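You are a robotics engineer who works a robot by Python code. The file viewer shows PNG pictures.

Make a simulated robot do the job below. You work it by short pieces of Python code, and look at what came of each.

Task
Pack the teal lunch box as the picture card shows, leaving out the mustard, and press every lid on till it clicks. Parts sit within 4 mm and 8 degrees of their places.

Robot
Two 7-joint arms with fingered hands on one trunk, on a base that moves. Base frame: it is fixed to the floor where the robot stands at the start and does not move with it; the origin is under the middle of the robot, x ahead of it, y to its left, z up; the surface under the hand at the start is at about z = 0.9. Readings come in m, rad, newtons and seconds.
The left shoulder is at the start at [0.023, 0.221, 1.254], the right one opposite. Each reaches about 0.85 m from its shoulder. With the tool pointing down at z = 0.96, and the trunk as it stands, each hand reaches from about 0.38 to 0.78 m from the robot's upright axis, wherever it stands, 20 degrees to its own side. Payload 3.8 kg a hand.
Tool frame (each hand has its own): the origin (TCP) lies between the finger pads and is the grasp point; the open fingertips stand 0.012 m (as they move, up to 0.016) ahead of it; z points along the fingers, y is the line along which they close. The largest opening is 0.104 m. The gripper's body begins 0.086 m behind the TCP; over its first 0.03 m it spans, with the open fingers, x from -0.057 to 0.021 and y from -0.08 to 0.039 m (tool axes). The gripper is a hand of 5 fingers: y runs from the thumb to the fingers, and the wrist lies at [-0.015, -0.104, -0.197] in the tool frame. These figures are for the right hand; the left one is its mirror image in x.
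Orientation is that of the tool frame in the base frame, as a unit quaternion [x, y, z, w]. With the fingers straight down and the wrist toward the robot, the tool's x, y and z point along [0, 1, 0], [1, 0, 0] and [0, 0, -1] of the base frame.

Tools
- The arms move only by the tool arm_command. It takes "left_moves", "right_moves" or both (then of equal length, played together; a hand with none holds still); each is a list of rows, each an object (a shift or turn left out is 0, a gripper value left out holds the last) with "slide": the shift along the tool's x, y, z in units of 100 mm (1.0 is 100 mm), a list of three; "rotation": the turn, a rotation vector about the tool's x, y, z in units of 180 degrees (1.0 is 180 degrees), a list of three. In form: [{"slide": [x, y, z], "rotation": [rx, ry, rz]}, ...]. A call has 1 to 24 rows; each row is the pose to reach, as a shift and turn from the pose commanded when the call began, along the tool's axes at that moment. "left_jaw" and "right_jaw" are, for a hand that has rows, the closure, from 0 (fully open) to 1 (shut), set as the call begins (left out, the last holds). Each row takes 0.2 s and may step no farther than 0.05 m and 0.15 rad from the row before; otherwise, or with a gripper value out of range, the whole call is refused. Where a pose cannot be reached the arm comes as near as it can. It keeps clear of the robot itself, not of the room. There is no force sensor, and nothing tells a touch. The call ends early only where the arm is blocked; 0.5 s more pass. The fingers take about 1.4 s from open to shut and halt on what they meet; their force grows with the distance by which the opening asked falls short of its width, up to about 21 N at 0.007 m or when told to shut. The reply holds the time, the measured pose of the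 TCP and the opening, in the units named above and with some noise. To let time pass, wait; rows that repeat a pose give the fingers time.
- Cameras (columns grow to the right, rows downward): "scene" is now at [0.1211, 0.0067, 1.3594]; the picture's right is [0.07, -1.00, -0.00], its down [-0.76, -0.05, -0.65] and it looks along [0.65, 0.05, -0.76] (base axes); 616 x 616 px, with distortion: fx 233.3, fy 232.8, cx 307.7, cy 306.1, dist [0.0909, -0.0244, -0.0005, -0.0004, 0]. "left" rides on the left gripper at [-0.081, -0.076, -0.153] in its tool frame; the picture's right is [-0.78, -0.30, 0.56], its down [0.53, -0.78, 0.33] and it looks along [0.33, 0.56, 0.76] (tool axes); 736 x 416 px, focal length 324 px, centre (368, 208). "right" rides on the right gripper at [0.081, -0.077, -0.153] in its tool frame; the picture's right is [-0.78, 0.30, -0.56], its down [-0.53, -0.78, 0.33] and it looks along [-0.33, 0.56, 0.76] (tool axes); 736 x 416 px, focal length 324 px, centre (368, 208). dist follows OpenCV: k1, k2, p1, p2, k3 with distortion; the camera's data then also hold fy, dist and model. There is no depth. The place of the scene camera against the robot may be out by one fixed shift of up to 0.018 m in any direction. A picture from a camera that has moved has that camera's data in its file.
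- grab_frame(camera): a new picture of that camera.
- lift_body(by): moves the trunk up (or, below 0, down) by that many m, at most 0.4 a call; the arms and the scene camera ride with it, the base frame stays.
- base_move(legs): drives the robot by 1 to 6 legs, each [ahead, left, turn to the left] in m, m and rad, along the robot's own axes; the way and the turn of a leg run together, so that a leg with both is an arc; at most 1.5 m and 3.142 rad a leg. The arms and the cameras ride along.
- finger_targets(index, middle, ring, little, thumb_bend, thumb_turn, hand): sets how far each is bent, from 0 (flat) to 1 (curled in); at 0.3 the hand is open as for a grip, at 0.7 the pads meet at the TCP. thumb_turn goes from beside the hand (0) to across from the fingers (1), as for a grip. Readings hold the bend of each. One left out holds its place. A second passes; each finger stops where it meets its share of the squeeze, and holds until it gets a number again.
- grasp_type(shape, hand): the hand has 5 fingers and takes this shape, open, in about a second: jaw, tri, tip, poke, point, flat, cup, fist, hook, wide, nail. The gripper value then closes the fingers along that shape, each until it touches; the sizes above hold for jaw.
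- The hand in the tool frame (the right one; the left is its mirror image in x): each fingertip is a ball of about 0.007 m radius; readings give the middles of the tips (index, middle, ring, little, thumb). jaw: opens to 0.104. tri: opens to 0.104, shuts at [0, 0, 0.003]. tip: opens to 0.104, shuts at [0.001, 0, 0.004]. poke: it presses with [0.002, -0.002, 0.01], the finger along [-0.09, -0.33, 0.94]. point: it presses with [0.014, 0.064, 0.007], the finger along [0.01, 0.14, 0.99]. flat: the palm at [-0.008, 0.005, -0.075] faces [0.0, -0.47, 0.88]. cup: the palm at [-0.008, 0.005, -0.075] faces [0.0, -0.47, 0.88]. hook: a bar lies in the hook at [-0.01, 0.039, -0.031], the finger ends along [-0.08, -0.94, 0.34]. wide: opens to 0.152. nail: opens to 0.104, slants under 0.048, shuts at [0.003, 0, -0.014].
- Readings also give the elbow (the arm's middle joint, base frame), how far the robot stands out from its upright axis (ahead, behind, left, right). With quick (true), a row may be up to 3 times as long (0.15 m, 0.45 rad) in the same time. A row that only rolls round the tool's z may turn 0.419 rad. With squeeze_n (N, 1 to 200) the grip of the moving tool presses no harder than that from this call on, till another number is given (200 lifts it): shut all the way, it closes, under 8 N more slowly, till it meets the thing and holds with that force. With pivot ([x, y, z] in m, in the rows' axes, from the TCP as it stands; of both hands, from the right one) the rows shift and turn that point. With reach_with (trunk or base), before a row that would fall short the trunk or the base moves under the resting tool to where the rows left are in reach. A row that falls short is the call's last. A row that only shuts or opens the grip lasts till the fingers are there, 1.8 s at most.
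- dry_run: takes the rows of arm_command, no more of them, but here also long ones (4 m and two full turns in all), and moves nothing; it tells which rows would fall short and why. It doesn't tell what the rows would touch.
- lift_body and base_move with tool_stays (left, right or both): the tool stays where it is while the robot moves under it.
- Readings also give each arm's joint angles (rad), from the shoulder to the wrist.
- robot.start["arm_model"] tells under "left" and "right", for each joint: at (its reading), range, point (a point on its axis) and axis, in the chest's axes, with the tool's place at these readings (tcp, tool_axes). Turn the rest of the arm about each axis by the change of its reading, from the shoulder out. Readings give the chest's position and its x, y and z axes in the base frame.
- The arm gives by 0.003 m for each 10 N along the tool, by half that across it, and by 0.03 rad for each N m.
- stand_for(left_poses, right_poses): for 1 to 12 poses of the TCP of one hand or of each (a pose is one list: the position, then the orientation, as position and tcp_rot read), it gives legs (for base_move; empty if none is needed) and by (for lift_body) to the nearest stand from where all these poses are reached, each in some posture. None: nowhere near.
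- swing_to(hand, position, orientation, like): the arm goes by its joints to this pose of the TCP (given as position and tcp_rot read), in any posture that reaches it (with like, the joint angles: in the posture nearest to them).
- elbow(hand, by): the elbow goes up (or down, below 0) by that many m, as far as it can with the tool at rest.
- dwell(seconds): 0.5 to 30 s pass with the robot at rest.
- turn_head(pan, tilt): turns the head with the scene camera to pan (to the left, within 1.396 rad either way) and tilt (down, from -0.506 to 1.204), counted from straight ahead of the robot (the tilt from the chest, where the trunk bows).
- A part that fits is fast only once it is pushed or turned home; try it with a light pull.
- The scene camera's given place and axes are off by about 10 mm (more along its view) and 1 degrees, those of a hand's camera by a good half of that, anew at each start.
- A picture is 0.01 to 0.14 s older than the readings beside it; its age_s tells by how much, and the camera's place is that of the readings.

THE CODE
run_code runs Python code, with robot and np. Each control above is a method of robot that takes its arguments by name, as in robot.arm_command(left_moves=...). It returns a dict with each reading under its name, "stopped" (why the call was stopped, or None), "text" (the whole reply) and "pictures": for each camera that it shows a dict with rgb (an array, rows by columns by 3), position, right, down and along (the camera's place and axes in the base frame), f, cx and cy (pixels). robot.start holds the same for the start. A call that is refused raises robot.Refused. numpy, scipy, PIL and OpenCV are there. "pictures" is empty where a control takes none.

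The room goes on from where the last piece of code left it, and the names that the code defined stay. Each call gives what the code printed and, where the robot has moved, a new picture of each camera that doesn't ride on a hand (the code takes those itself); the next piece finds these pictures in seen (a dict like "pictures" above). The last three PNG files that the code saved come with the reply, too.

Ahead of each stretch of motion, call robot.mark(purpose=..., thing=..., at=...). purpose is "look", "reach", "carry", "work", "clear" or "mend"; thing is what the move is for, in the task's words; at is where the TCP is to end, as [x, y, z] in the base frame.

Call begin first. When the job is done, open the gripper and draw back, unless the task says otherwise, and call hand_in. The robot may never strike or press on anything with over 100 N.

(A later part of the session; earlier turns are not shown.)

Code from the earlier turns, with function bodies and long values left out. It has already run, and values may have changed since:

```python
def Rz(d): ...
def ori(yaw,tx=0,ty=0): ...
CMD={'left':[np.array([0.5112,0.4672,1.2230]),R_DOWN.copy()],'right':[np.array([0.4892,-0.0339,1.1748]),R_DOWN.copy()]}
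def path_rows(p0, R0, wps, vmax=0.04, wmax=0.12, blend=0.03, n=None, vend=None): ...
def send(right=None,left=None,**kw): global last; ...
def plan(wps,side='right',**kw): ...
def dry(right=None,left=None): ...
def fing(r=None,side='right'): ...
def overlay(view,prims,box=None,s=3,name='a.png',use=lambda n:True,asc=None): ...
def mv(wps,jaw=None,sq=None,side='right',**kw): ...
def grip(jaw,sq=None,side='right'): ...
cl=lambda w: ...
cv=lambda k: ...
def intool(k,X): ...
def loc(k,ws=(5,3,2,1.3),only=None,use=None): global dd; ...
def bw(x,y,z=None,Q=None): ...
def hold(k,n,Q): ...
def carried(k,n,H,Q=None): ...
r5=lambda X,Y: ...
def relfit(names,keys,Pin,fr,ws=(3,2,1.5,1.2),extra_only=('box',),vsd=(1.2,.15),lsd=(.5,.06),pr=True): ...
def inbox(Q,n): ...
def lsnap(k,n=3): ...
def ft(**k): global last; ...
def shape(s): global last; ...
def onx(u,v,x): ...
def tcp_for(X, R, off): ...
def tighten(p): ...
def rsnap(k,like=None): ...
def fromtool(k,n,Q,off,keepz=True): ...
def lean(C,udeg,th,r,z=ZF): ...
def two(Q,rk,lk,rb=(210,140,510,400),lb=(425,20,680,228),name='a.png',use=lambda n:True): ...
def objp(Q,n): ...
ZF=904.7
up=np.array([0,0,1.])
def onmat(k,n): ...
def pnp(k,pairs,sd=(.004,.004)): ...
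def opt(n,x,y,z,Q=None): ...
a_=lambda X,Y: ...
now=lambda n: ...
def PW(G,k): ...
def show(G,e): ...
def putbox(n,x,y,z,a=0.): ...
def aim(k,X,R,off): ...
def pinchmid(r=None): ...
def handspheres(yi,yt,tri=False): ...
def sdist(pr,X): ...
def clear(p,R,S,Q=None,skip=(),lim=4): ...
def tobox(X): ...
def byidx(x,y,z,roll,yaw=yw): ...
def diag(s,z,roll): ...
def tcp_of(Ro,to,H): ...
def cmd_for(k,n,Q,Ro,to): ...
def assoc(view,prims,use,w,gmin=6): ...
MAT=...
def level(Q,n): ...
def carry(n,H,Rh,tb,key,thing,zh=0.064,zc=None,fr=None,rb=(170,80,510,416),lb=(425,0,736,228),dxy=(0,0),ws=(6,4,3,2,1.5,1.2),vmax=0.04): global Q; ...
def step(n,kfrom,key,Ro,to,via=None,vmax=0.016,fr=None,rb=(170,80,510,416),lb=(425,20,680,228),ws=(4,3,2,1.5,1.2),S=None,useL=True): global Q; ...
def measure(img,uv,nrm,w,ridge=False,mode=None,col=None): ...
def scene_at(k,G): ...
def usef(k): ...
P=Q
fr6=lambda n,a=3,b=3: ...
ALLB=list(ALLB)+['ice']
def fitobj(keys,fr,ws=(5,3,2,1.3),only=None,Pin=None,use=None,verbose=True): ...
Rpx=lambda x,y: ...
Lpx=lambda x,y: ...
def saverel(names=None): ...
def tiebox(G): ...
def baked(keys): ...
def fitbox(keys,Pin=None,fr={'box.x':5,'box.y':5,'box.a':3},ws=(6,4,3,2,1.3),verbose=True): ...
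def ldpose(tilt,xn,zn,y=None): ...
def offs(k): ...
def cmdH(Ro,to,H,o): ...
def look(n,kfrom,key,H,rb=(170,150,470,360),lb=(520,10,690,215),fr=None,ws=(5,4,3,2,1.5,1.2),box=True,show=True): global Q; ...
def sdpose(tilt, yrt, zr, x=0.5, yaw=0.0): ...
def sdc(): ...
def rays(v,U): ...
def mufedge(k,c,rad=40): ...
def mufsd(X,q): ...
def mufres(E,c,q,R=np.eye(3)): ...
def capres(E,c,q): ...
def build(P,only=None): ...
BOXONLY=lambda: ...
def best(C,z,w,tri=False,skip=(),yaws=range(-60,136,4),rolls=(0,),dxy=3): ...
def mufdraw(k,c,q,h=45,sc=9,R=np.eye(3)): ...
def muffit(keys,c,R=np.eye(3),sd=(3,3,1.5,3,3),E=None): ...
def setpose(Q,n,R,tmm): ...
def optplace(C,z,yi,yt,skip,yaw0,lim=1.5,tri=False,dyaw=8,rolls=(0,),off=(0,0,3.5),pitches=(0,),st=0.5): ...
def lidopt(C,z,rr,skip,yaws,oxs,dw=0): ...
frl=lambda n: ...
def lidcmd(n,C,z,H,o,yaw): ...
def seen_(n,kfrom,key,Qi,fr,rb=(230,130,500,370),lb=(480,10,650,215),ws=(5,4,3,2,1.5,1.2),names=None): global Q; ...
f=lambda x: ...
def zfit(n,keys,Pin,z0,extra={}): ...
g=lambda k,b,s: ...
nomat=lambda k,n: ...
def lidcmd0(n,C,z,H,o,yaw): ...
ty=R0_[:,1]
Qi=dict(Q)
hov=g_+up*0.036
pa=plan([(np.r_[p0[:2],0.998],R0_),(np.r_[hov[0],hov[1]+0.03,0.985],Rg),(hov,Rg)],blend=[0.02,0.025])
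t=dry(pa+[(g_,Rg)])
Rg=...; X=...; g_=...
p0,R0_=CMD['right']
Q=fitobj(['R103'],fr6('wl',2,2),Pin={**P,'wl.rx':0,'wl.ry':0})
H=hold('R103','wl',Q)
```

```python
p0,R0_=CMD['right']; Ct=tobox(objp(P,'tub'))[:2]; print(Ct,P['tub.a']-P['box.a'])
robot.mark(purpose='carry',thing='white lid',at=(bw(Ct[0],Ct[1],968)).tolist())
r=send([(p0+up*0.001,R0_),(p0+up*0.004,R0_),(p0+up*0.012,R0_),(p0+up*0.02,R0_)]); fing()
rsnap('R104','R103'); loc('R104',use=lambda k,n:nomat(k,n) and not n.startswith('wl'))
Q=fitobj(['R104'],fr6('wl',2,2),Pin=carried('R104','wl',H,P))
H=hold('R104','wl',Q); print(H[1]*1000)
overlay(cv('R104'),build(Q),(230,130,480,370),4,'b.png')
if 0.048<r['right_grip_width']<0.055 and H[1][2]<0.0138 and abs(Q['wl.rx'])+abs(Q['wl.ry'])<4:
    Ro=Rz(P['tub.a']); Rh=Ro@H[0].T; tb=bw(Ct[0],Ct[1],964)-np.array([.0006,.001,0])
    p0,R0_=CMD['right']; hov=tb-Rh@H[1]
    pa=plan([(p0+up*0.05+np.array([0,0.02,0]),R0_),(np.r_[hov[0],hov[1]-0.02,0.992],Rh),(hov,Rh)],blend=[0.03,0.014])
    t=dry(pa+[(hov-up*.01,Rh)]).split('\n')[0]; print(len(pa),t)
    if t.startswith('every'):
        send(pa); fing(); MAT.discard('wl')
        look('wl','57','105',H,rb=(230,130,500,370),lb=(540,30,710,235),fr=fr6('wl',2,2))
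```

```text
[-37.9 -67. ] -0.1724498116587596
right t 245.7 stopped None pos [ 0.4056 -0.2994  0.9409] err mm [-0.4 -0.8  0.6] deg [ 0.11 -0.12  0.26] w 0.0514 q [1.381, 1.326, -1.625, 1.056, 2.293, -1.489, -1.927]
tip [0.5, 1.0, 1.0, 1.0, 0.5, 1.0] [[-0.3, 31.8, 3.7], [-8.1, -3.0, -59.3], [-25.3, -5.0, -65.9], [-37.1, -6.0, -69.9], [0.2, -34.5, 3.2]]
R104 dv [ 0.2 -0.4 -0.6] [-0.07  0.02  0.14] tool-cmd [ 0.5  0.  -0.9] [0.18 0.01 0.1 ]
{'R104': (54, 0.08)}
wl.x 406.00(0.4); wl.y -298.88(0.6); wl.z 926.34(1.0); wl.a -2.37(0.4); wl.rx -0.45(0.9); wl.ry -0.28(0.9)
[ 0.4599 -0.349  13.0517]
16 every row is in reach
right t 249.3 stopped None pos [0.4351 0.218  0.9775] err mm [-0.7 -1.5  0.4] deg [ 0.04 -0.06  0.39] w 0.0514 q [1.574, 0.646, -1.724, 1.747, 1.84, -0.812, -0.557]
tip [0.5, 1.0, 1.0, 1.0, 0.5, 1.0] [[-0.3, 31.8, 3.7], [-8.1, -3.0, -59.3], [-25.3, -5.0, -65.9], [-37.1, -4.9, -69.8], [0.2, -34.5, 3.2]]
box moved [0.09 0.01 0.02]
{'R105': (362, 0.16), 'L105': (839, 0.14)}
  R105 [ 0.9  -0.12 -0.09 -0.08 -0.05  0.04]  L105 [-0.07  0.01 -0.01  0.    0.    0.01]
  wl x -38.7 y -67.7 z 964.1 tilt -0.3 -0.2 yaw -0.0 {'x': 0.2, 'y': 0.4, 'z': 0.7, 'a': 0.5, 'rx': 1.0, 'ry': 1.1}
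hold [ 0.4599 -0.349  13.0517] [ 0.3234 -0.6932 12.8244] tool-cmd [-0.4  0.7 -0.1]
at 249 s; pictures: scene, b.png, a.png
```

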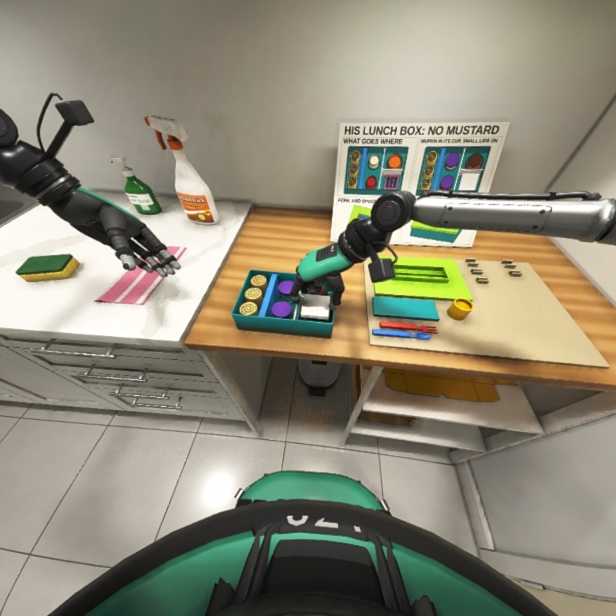

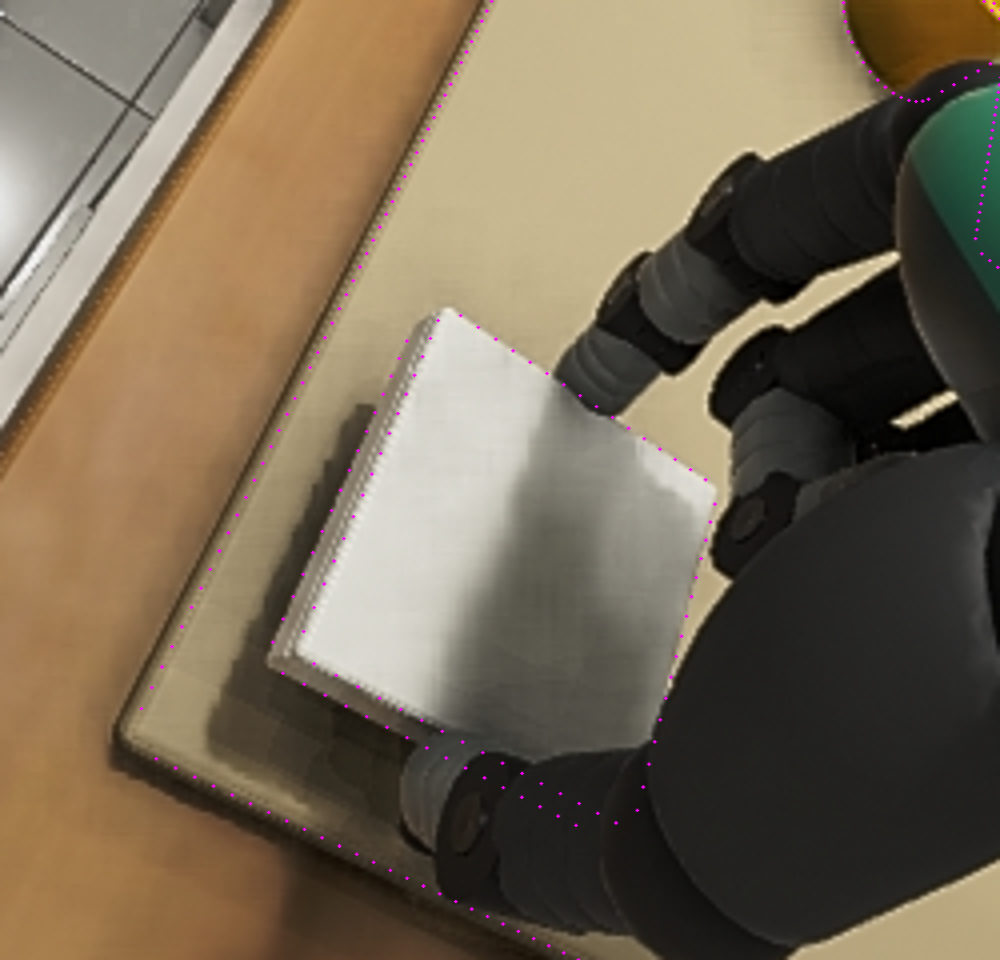

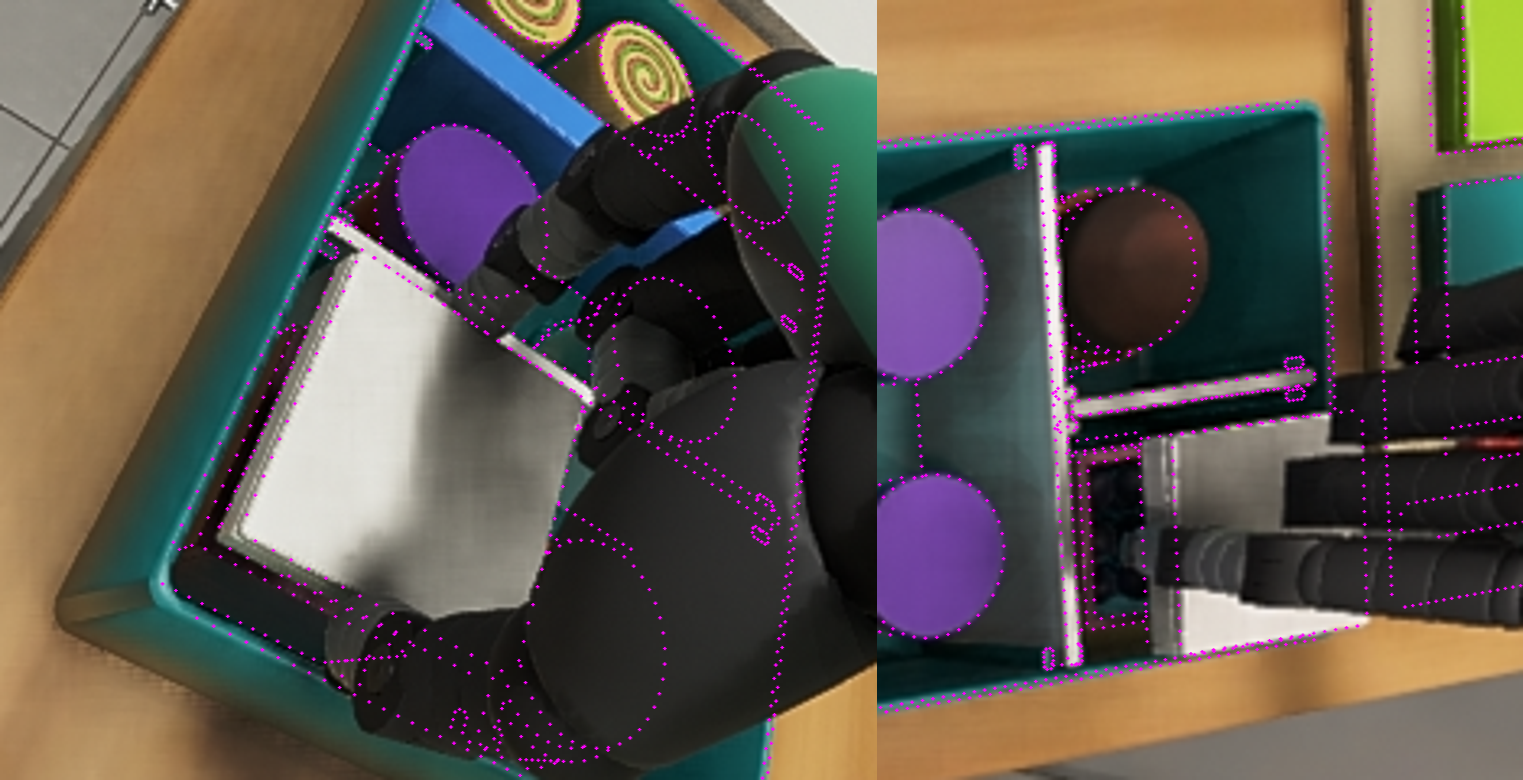

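```python
H=hold('R105','wl',Q); o=offs('R105')
w=cmdH(Rz(P['tub.a']),bw(Ct[0],Ct[1]-0.2,958.0),H,o); print((w[0]-CMD['right'][0])*1000,clear(w[0]+o[0],w[1],handspheres(31.8,-34.5),skip=('wl',),lim=3),clear(w[0]+o[0],w[1],handspheres(36.5,-37.5),skip=('wl',),lim=3))
mv([w],vmax=0.004); fing()
look('wl','105','106',H,rb=(230,130,500,370),lb=(540,30,710,235),fr=fr6('wl',2,2))
```

```text
[ 0.8738  0.3794 -6.1311] {'tnail-box/wy1': 0.6} {'thb-box/wy1': 2.4, 'tnail-box/wy1': 0.7}
right t 250.2 stopped None pos [0.4369 0.2178 0.9696] err mm [ 0.2 -2.1 -1.3] deg [ 0.22  0.03 -0.15] w 0.0514 q [1.559, 0.648, -1.726, 1.742, 1.834, -0.796, -0.56]
tip [0.5, 1.0, 1.0, 1.0, 0.5, 1.0] [[-0.3, 31.8, 3.7], [-8.1, -3.0, -59.3], [-25.3, -5.0, -65.9], [-37.1, -4.9, -69.8], [0.2, -34.5, 3.2]]
box moved [ 0.06 -0.09  0.03]
{'R106': (367, 0.16), 'L106': (836, 0.14)}
  R106 [ 0.98 -0.4   0.71 -0.05 -0.02 -0.01]  L106 [-0.01  0.07 -0.04  0.   -0.    0.01]
  wl x -37.4 y -67.2 z 958.8 tilt 0.6 -0.2 yaw -0.4 {'x': 0.2, 'y': 0.4, 'z': 0.6, 'a': 0.4, 'rx': 0.9, 'ry': 0.9}
hold [ 0.3234 -0.6932 12.8244] [ 0.3913 -0.6095 12.5544] tool-cmd [0.2 0.6 0.5]
at 250 s; pictures: scene, a.png
```

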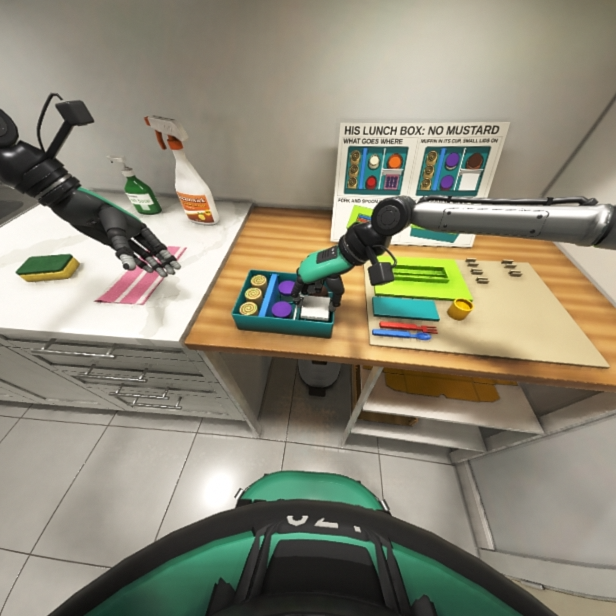

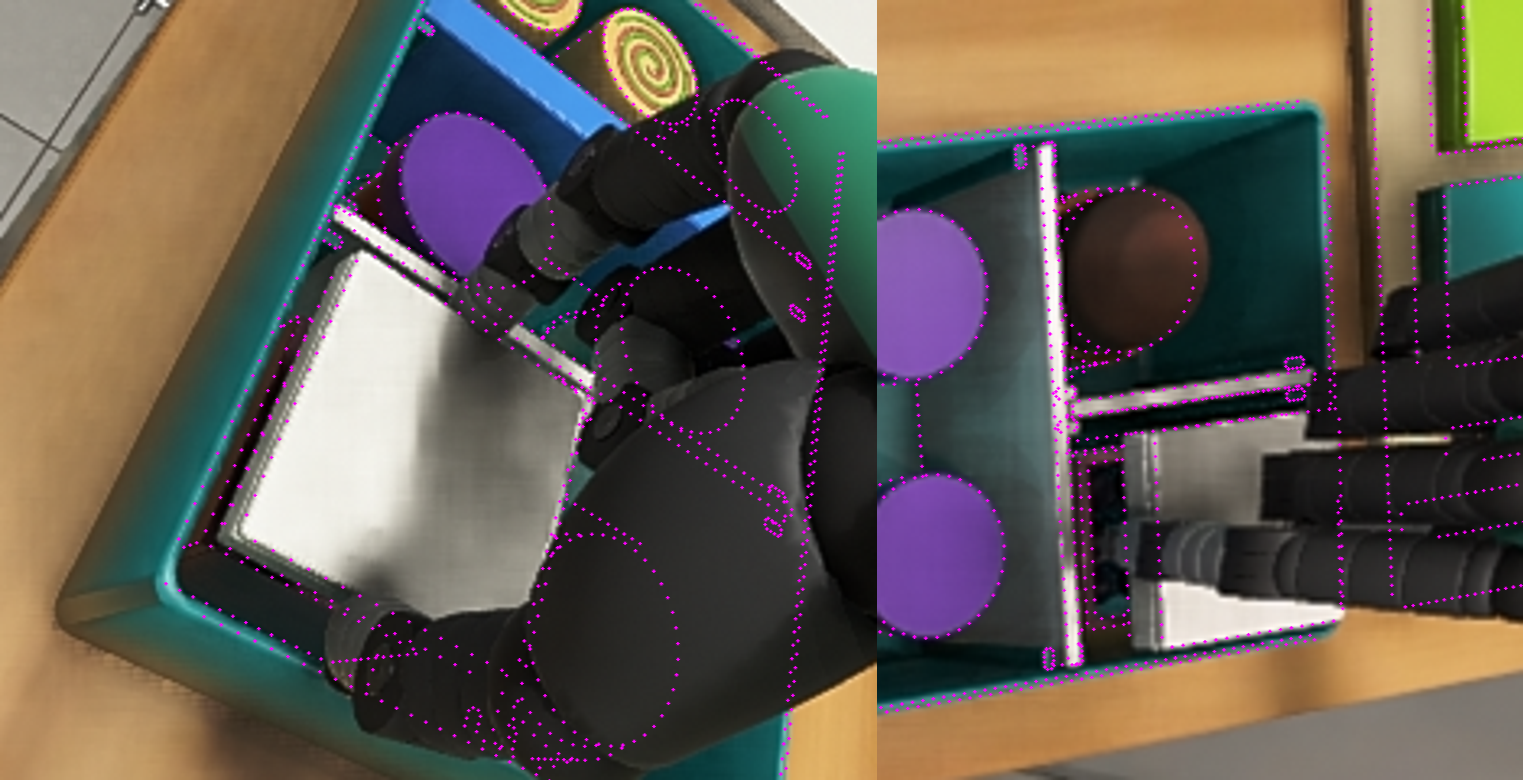

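```python
H=hold('R106','wl',Q); p0,R0_=CMD['right']
dv=bw(Ct[0],Ct[1]-0.2,958.2)-objp(Q,'wl'); print(dv*1000)
send([(p0+dv,R0_)])
look('wl','106','107',H,rb=(230,130,500,370),lb=(540,30,710,235),fr=fr6('wl',2,2))
d=tobox(objp(Q,'wl')); Qh=dict(Q)
if abs(d[0]-Ct[0])<0.45 and abs(d[1]-Ct[1]+.2)<0.5:
    r=grip(cl(59))
    Qi=dict(P); c=bw(Ct[0],Ct[1],937)*1000; Qi.update({'wl.x':c[0],'wl.y':c[1],'wl.z':c[2],'wl.a':P['tub.a'],'wl.rx':0.,'wl.ry':0.})
    seen_('wl','107','108',Qi,{**fr6('wl',2,3),'wl.z':3},lb=(540,30,710,235))
```

```text
[-0.5076  0.0443 -0.6433]
right t 250.8 stopped None pos [0.4356 0.2208 0.9709] err mm [-0.6  0.8  0.6] deg [ 0.21 -0.2  -0.15] w 0.0514 q [1.559, 0.646, -1.726, 1.744, 1.829, -0.794, -0.555]
box moved [ 0.07 -0.03  0.03]
{'R107': (359, 0.16), 'L107': (818, 0.13)}
  R107 [0.69 0.71 1.61 0.01 0.03 0.02]  L107 [-0.01  0.05  0.    0.    0.    0.01]
  wl x -38.8 y -66.5 z 958.1 tilt 0.4 -0.0 yaw -1.4 {'x': 0.3, 'y': 0.4, 'z': 0.7, 'a': 0.4, 'rx': 0.9, 'ry': 1.0}
hold [ 0.3913 -0.6095 12.5544] [ 1.0737 -0.885  12.3116] tool-cmd [0.  1.5 0.1]
at 251 s; pictures: scene, a.png
```

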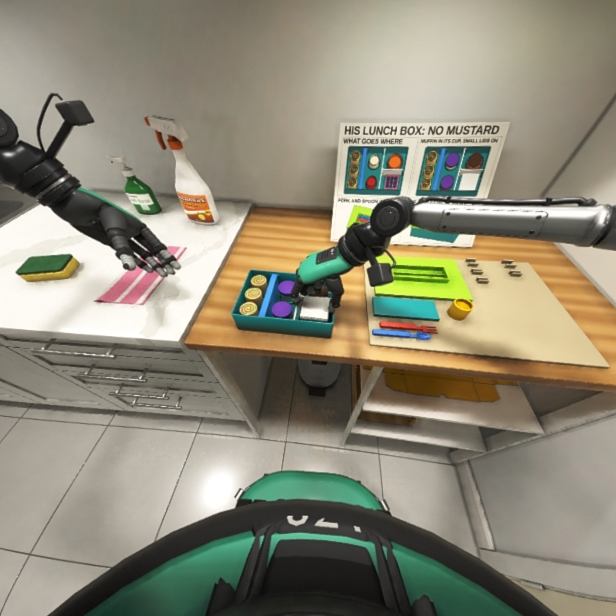

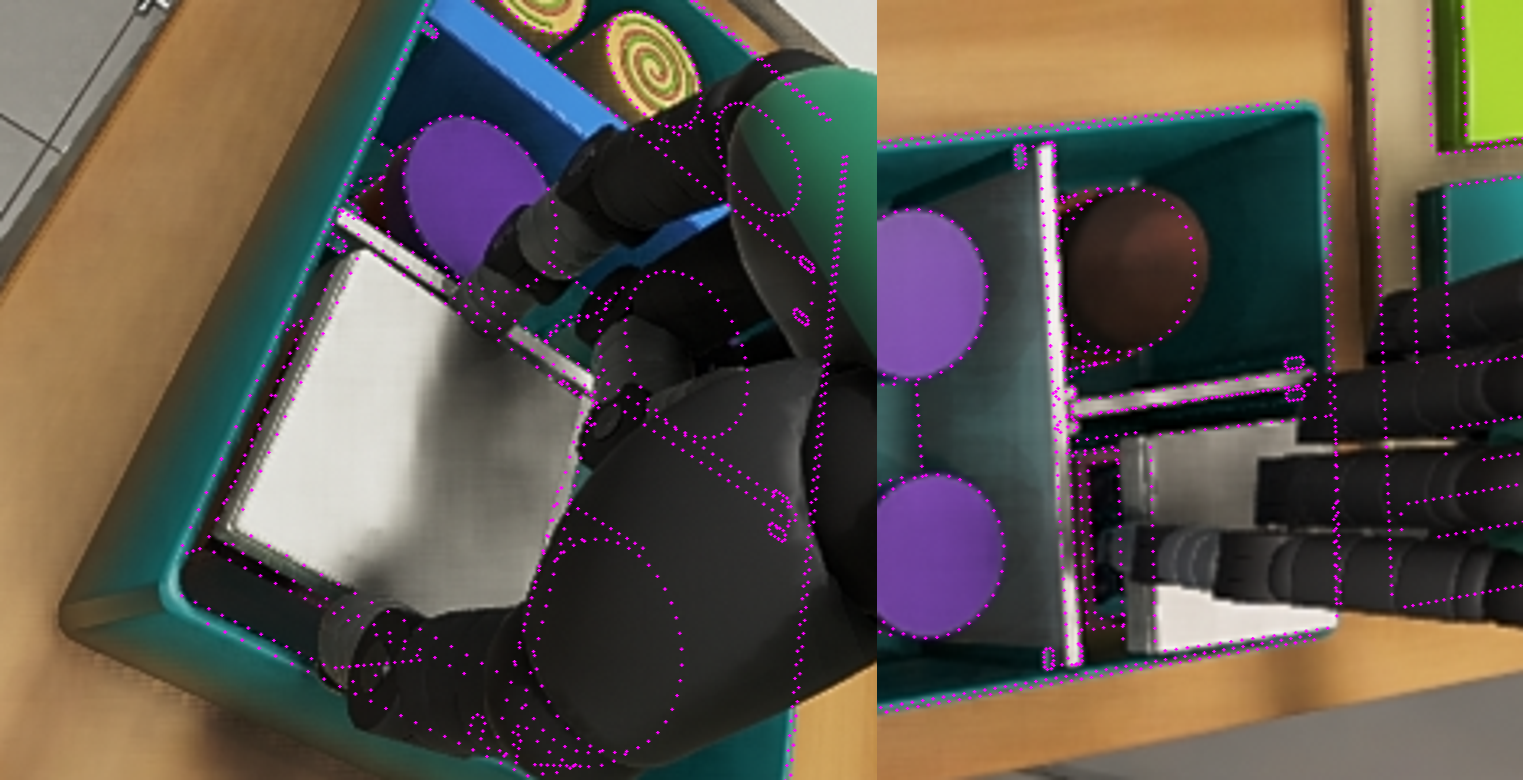

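```python
H=hold('R107','wl',Q); o=offs('R107')
w=cmdH(Rz(P['tub.a']),bw(Ct[0],Ct[1]-0.1,958.8),H,o); print((w[0]-CMD['right'][0])*1000)
send([w]); fing()
look('wl','107','108',H,rb=(230,130,500,370),lb=(540,30,710,235),fr=fr6('wl',2,2))
d=tobox(objp(Q,'wl')); Qh=dict(Q)
if abs(d[0]-Ct[0])<0.5 and abs(d[1]-Ct[1]+.1)<0.55 and abs(Q['wl.a']-P['tub.a'])<.7:
    r=grip(cl(59))
    Qi=dict(P); c=bw(Ct[0],Ct[1],937)*1000; Qi.update({'wl.x':c[0],'wl.y':c[1],'wl.z':c[2],'wl.a':P['tub.a'],'wl.rx':0.,'wl.ry':0.})
    seen_('wl','108','109',Qi,{**fr6('wl',2,3),'wl.z':3},lb=(540,30,710,235))
```

```text
[ 0.8432 -0.5435  0.6986]
right t 251.5 stopped None pos [0.438  0.2191 0.9703] err mm [ 1.  -0.3 -0.7] deg [-0.11  0.22 -0.14] w 0.0514 q [1.555, 0.635, -1.717, 1.721, 1.852, -0.822, -0.592]
tip [0.5, 1.0, 1.0, 1.0, 0.5, 0.99] [[-0.3, 31.8, 3.7], [-8.1, -3.0, -59.3], [-25.4, -3.2, -65.3], [-37.1, -4.9, -69.8], [0.1, -35.0, 3.0]]
box moved [ 0.06 -0.1   0.03]
{'R108': (363, 0.15), 'L108': (835, 0.14)}
  R108 [ 0.39 -0.31  0.75 -0.13  0.02  0.03]  L108 [-0.02  0.09 -0.02  0.   -0.    0.02]
  wl x -37.5 y -67.8 z 959.1 tilt 0.0 0.1 yaw -0.3 {'x': 0.2, 'y': 0.4, 'z': 0.6, 'a': 0.4, 'rx': 0.9, 'ry': 1.0}
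hold [ 1.0737 -0.885  12.3116] [ 1.2022 -0.8754 11.8256] tool-cmd [ 0.6  0.9 -0. ]
at 251 s; pictures: scene, a.png
```

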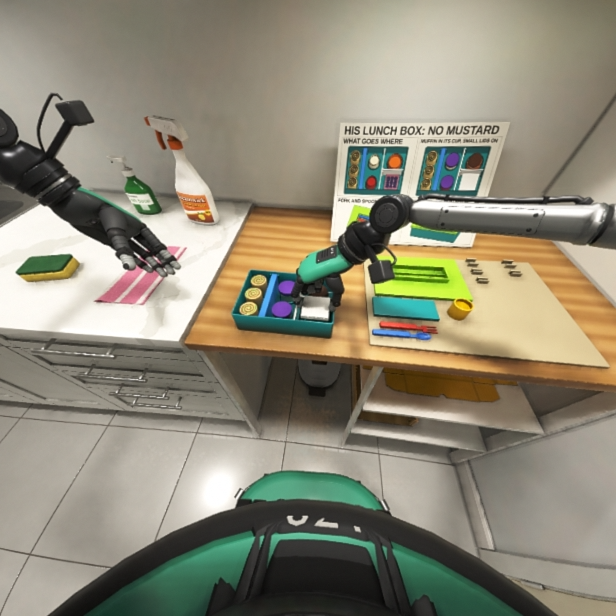

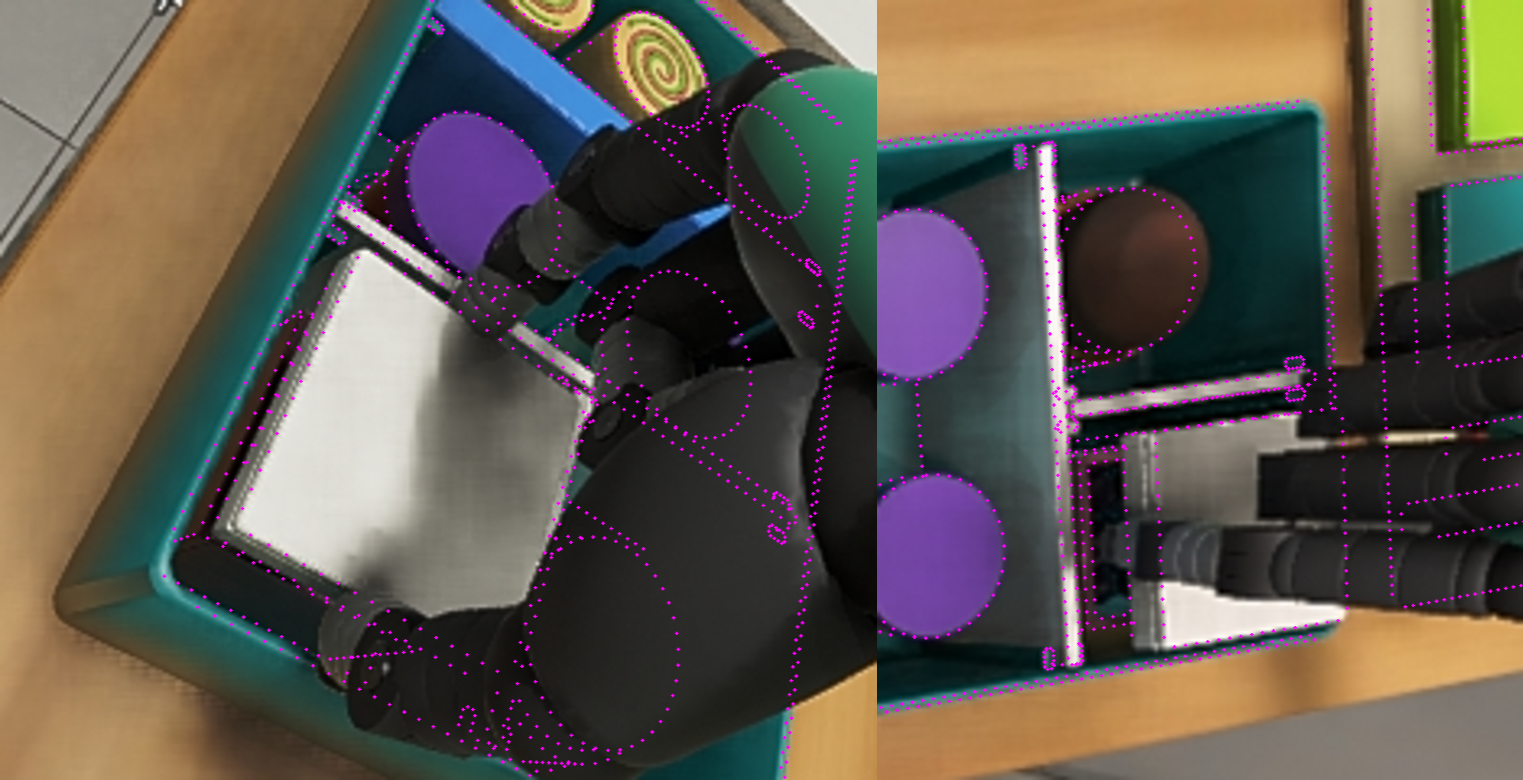

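```python
r=grip(cl(59))
Qi=dict(P); c=bw(Ct[0],Ct[1],937)*1000; Qi.update({'wl.x':c[0],'wl.y':c[1],'wl.z':c[2],'wl.a':P['tub.a'],'wl.rx':0.,'wl.ry':0.})
seen_('wl','108','109',Qi,{**fr6('wl',2,3),'wl.z':3},lb=(540,30,710,235))
```

```text
right t 252.8 stopped None pos [0.4379 0.2193 0.9705] err mm [ 0.9 -0.1 -0.5] deg [ 0.01  0.22 -0.14] w 0.0602 q [1.555, 0.634, -1.717, 1.721, 1.854, -0.822, -0.592]
tip [0.47, 0.95, 0.98, 0.99, 0.47, 1.0] [[0.0, 35.9, 4.1], [-7.9, -4.3, -50.3], [-24.8, -5.7, -59.4], [-36.5, -7.2, -64.6], [-0.2, -37.3, 3.3]]
box moved [ 0.05 -0.07  0.01]
{'R109': (374, 0.16), 'L109': (836, 0.13)}
  R109 [ 0.55 -0.37  0.62 -0.09 -0.02  0.03]  L109 [-0.04  0.07 -0.02  0.    0.    0.01]
  wl x -37.6 y -67.1 z 937.5 tilt -0.9 1.0 yaw 0.1 {'x': 0.2, 'y': 0.2, 'z': 0.4, 'a': 0.4, 'rx': 0.7, 'ry': 0.6}
tool-cmd [ 0.7  1.1 -0.1]
at 253 s; pictures: scene, a.png
```

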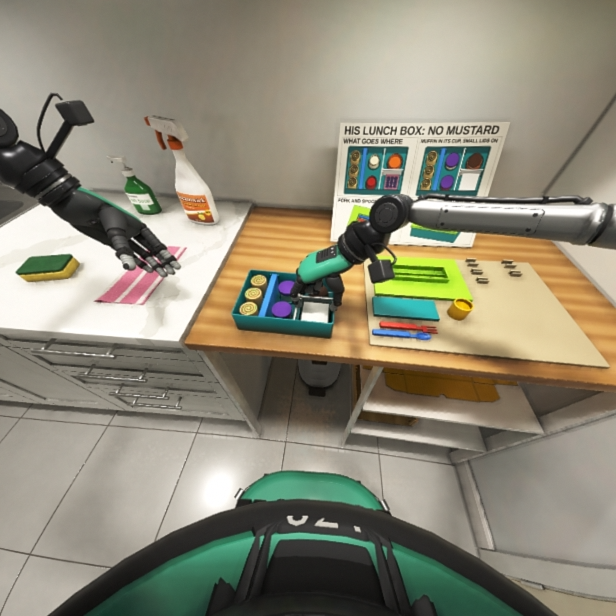

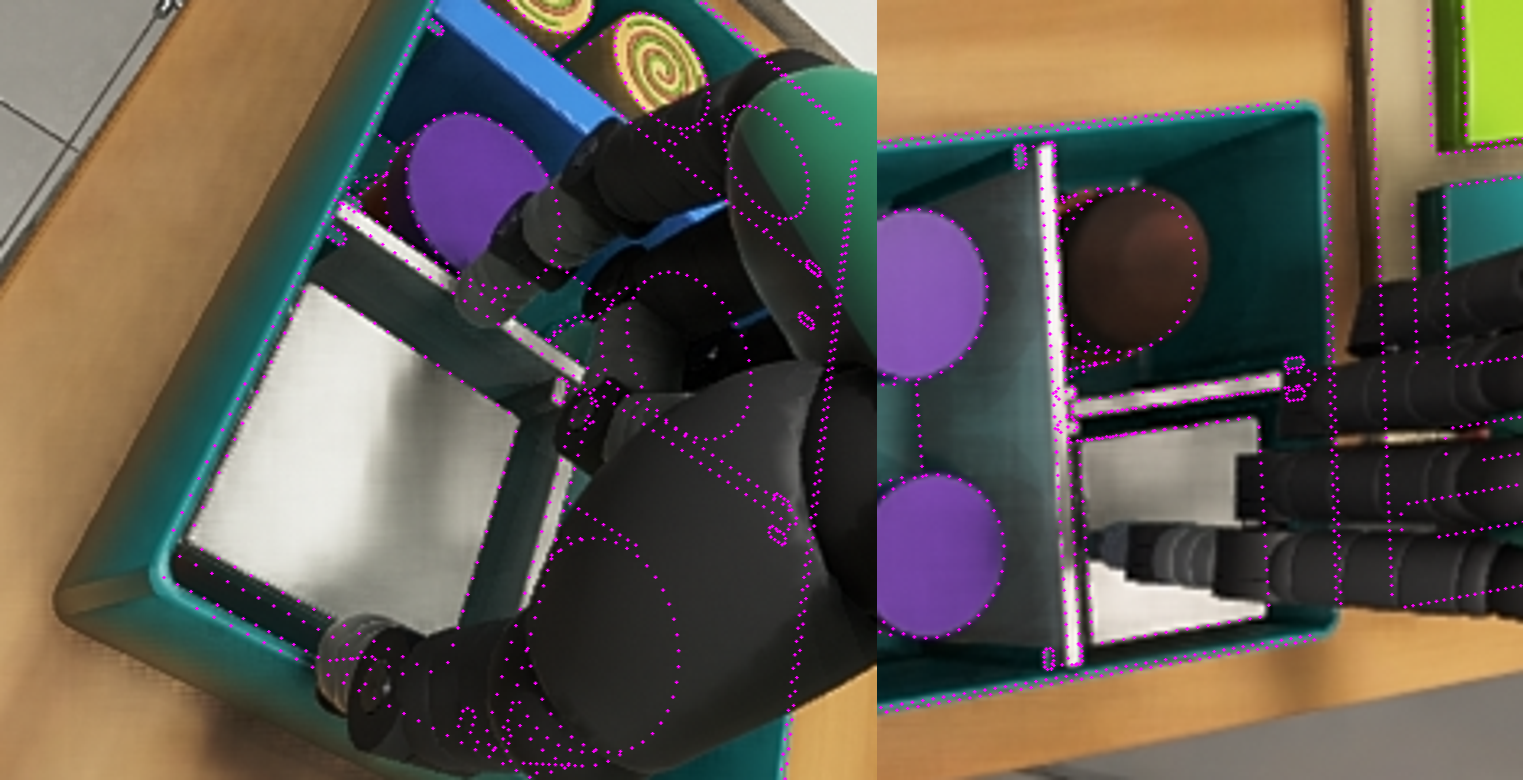

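```python
Qwlrest=dict(Q); putbox('wl',-37.7,-67.0,937.4); ALLB.append('wl'); saverel()
p0,R0_=CMD['right']; o=offs('R109'); Rp=ori(P['box.a']+90)
tp=tcp_for(bw(-37.7,-67.0,947.1)*1000,Rp,(2,-2,10))-o[0]
robot.mark(purpose='work',thing='white lid',at=tp.tolist())
send([(np.r_[tp[:2],0.975],Rp),(np.r_[tp[:2],0.979],Rp)])
r=shape('poke'); print(r['text'][-900:])
seen_('wl','109','110',Q,{**fr6('wl',2,3),'wl.z':3},lb=(540,10,736,235))
```

```text
right t 253.6 stopped None pos [0.4374 0.2207 0.9787] err mm [-0.1 -0.4 -0.3] deg [0.01 0.23 0.14] w 0.0602 q [1.576, 0.634, -1.716, 1.733, 1.838, -0.829, -0.557]
poke [0.69, 0.9, 0.91, 0.92, 1.0, 0.92] [[1.7, 3.8, 3.6], [-9.0, -3.8, -42.2], [-25.0, -7.1, -48.8], [-38.0, -8.1, -55.2], [12.1, 0.5, -37.8]]
9, -0.0005], [0.0431, 0.0567, -0.019], [0.0004, -0.0587, 0.0008]]
left_joint angles: [0.775, 1.073, -0.449, 1.59, 1.625, -1.731, 0.764]
left_elbow: [0.1445, 0.6819, 1.1533]
right_position: [0.437, 0.2208, 0.9784]
right_tcp_rot: [0.028, 1.0, 0.0, -0.002]
right_grip_width: 0.0
right_shape: poke
right_bend: [0.69, 0.9, 0.91, 0.92, 1.0, 0.92]
right_fingertips: [[0.0017, 0.0038, 0.0036], [-0.009, -0.0038, -0.0422], [-0.025, -0.0071, -0.0488], [-0.038, -0.0081, -0.0552], [0.0121, 0.0005, -0.0378]]
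right_joint angles: [1.574, 0.634, -1.716, 1.735, 1.838, -0.827, -0.557]
right_elbow: [0.2762, -0.1646, 1.233]
trunk travel left (down, up): [-0.323, 0.134]
robot x, y, heading: [-0.0034, 0.2078, 0.003]
stands out: [0.518, 0.316, 0.543, 0.439]
chest position: [-0.0159, 0.2086, 1.2494]
chest axes: [[0.9987, 0.0012, -0.0504], [-0.0012, 1.0, 0.0], [0.0504, 0.0001, 0.9987]]
head pan, tilt: [0.066, 0.815]
box moved [ 0.05 -0.01  0.02]
{'R110': (458, 0.15), 'L110': (835, 0.12)}
  R110 [ 0.87  0.09  1.01 -0.04 -0.03 -0.01]  L110 [-0.04  0.   -0.02  0.   -0.    0.01]
  wl x -37.7 y -66.9 z 937.3 tilt -0.7 1.1 yaw 0.3 {'x': 0.2, 'y': 0.2, 'z': 0.3, 'a': 0.4, 'rx': 0.7, 'ry': 0.8}
tool-cmd [ 0.4  0.7 -0.1]
at 255 s; pictures: scene, a.png
```

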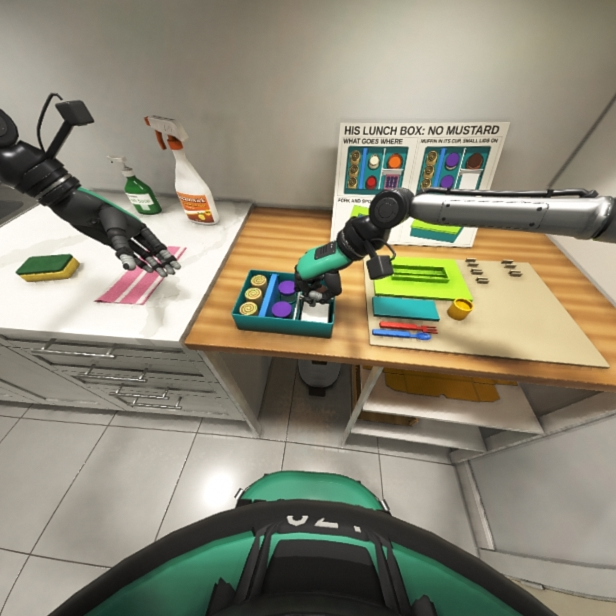

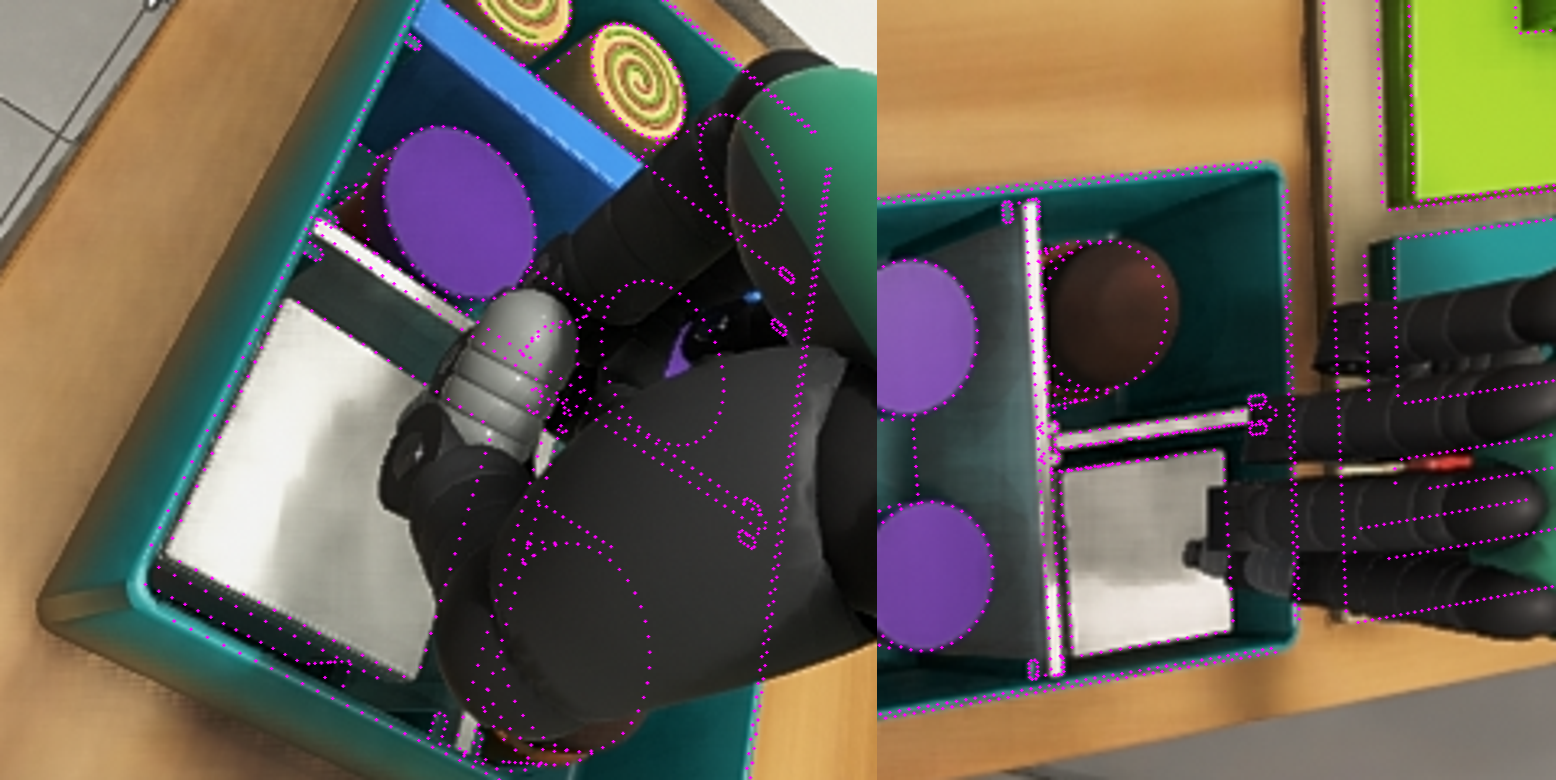

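```python
o=offs('R110'); tp=tcp_for(bw(-37.7,-66.9,947.0)*1000,Rp,(2,-0.5,10))-o[0]
rows=[(tp+up*d/1000,Rp) for d in (16,8,3,0,-3,-6,-9,-11)]
r=send(rows); fing()
seen_('wl','110','111',Q,{**fr6('wl',2,3),'wl.z':3},lb=(540,10,736,235))
```

```text
right t 257.3 stopped None pos [0.439  0.2229 0.9556] err mm [1.3 2.8 9.5] deg [ 0.57 -0.25  0.14] w 0.0 q [1.52, 0.614, -1.737, 1.702, 1.808, -0.777, -0.583]
poke [0.72, 0.93, 0.95, 0.96, 1.0, 1.0] [[2.8, -2.0, 1.4], [-8.4, -5.1, -47.5], [-25.1, -7.3, -54.0], [-37.9, -8.9, -60.6], [6.0, -2.3, -41.3]]
box moved [ 0.99 -0.28  0.01]
 -> box updated
{'R111': (372, 0.15), 'L111': (752, 0.13)}
  R111 [ 1.36 -0.26 -0.02  0.03 -0.11 -0.11]  L111 [-0.04  0.27  0.23  0.01  0.01  0.  ]
  wl x -38.1 y -67.0 z 935.8 tilt -0.9 1.6 yaw 0.6 {'x': 0.3, 'y': 0.3, 'z': 0.5, 'a': 0.6, 'rx': 0.9, 'ry': 1.6}
tool-cmd [1.8 4.8 9.6]
at 257 s; pictures: scene, a.png
```

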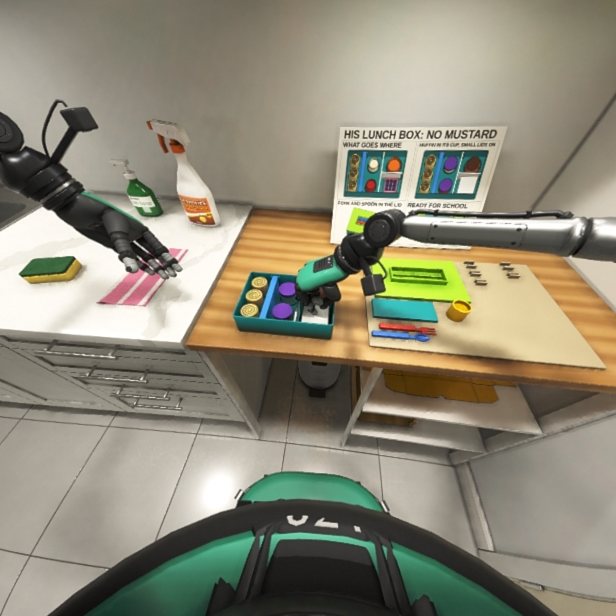

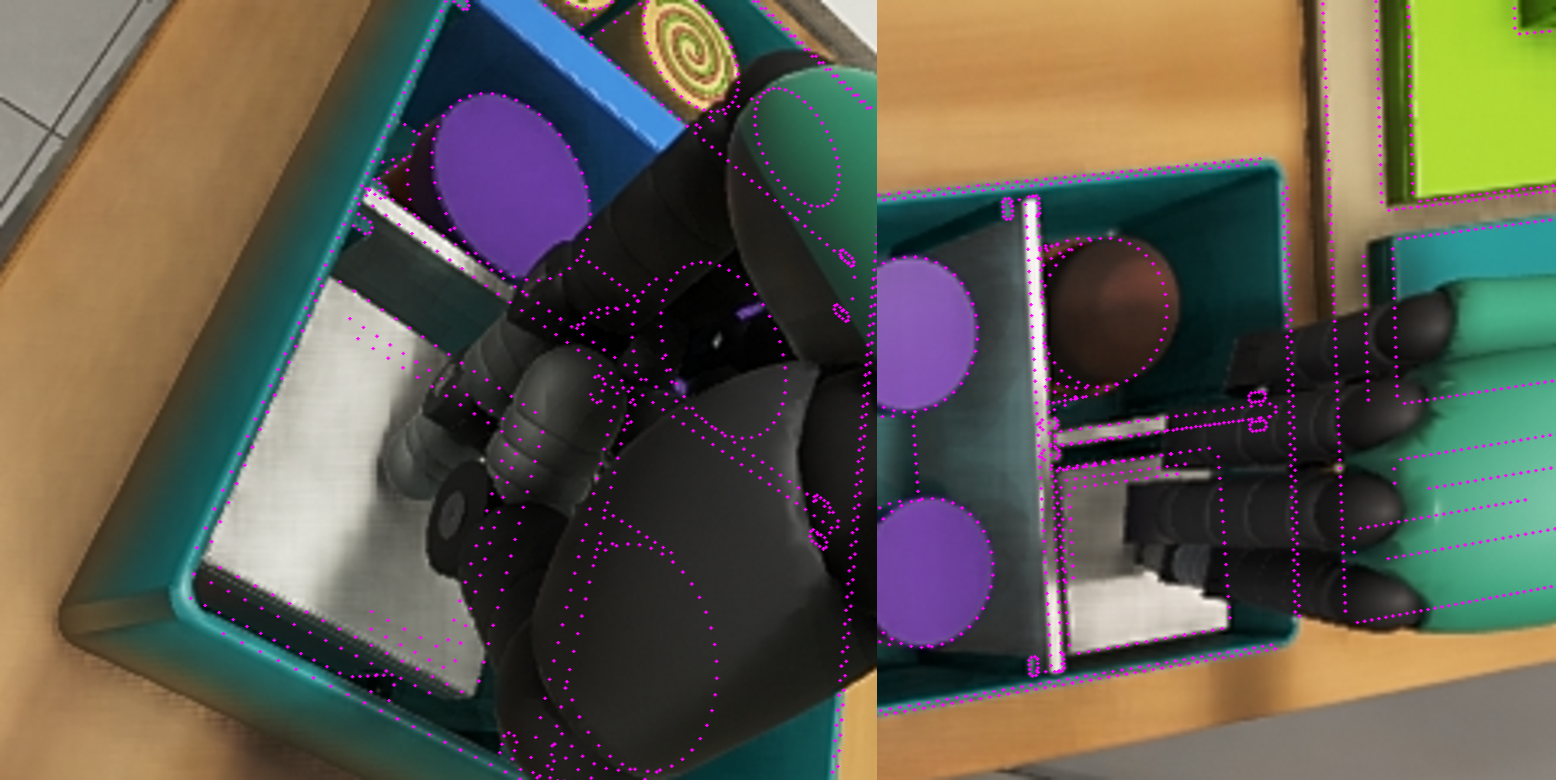

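```python
p0,R0_=CMD['right']; o=offs('R110')
c=opt('pl2',0,0,P['pl.h']); tp2=tcp_for(c*1000,Rp,(2,-0.5,10))-o[0]
robot.mark(purpose='work',thing='purple lid',at=tp2.tolist())
pa=[(p0+up*0.005,Rp),(p0+up*0.012,Rp)]+path_rows(p0+up*0.012,Rp,[(np.r_[p0[:2],0.978],Rp),(np.r_[tp2[:2],0.978],Rp),(tp2+up*0.008,Rp)],blend=0.012,vmax=0.03)
print(np.array([tobox(p[0]) for p in pa]))
send(pa); fing()
seen_('wl','110','112',{**Q,**{k:v for k,v in P.items() if k.startswith('pl2')}},{**fr6('wl',2,3),'wl.z':3,'pl2.x':2,'pl2.y':2,'pl2.z':2},lb=(490,10,686,235),names=['wl','pl2'])
```

```text
[[-37.1 -66.9 951.1]
 [-37.1 -66.9 958.1]
 [-37.1 -66.9 967.4]
 [-36.4 -52.9 978. ]
 [-35.  -26.2 978. ]
 [-33.8  -1.4 978. ]
 [-33.3   7.6 968.9]
 [-33.3   7.6 963.2]]
right t 259.2 stopped None pos [0.4449 0.295  0.9631] err mm [-0.9  0.7 -0.1] deg [0.   0.11 0.26] w 0.0 q [1.557, 0.389, -1.74, 1.559, 1.799, -0.78, -0.476]
poke [0.71, 0.93, 0.95, 0.96, 1.0, 1.0] [[2.1, 0.7, 2.8], [-8.4, -5.1, -47.5], [-25.1, -7.3, -54.0], [-37.6, -8.5, -61.2], [6.0, -2.3, -41.3]]
box moved [-1.11  0.26 -0.  ]
 -> box updated
{'R112': (425, 0.19), 'L112': (615, 0.12)}
  R112 [-0.16  0.53  0.27 -0.11 -0.03 -0.16]  L112 [-0.    0.02 -0.02  0.    0.01  0.  ]
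  wl x -37.3 y -66.9 z 935.7 tilt -0.6 1.4 yaw 0.2 {'x': 1.1, 'y': 0.4, 'z': 2.2, 'a': 0.6, 'rx': 2.5, 'ry': 1.6}
  pl2 x -34.4 y 8.2 z 936.3 tilt 0.0 0.0 yaw 0.0 {'x': 0.2, 'y': 0.2, 'z': 0.4}
tool-cmd [0.  2.  0.2]
at 259 s; pictures: scene, a.png
```

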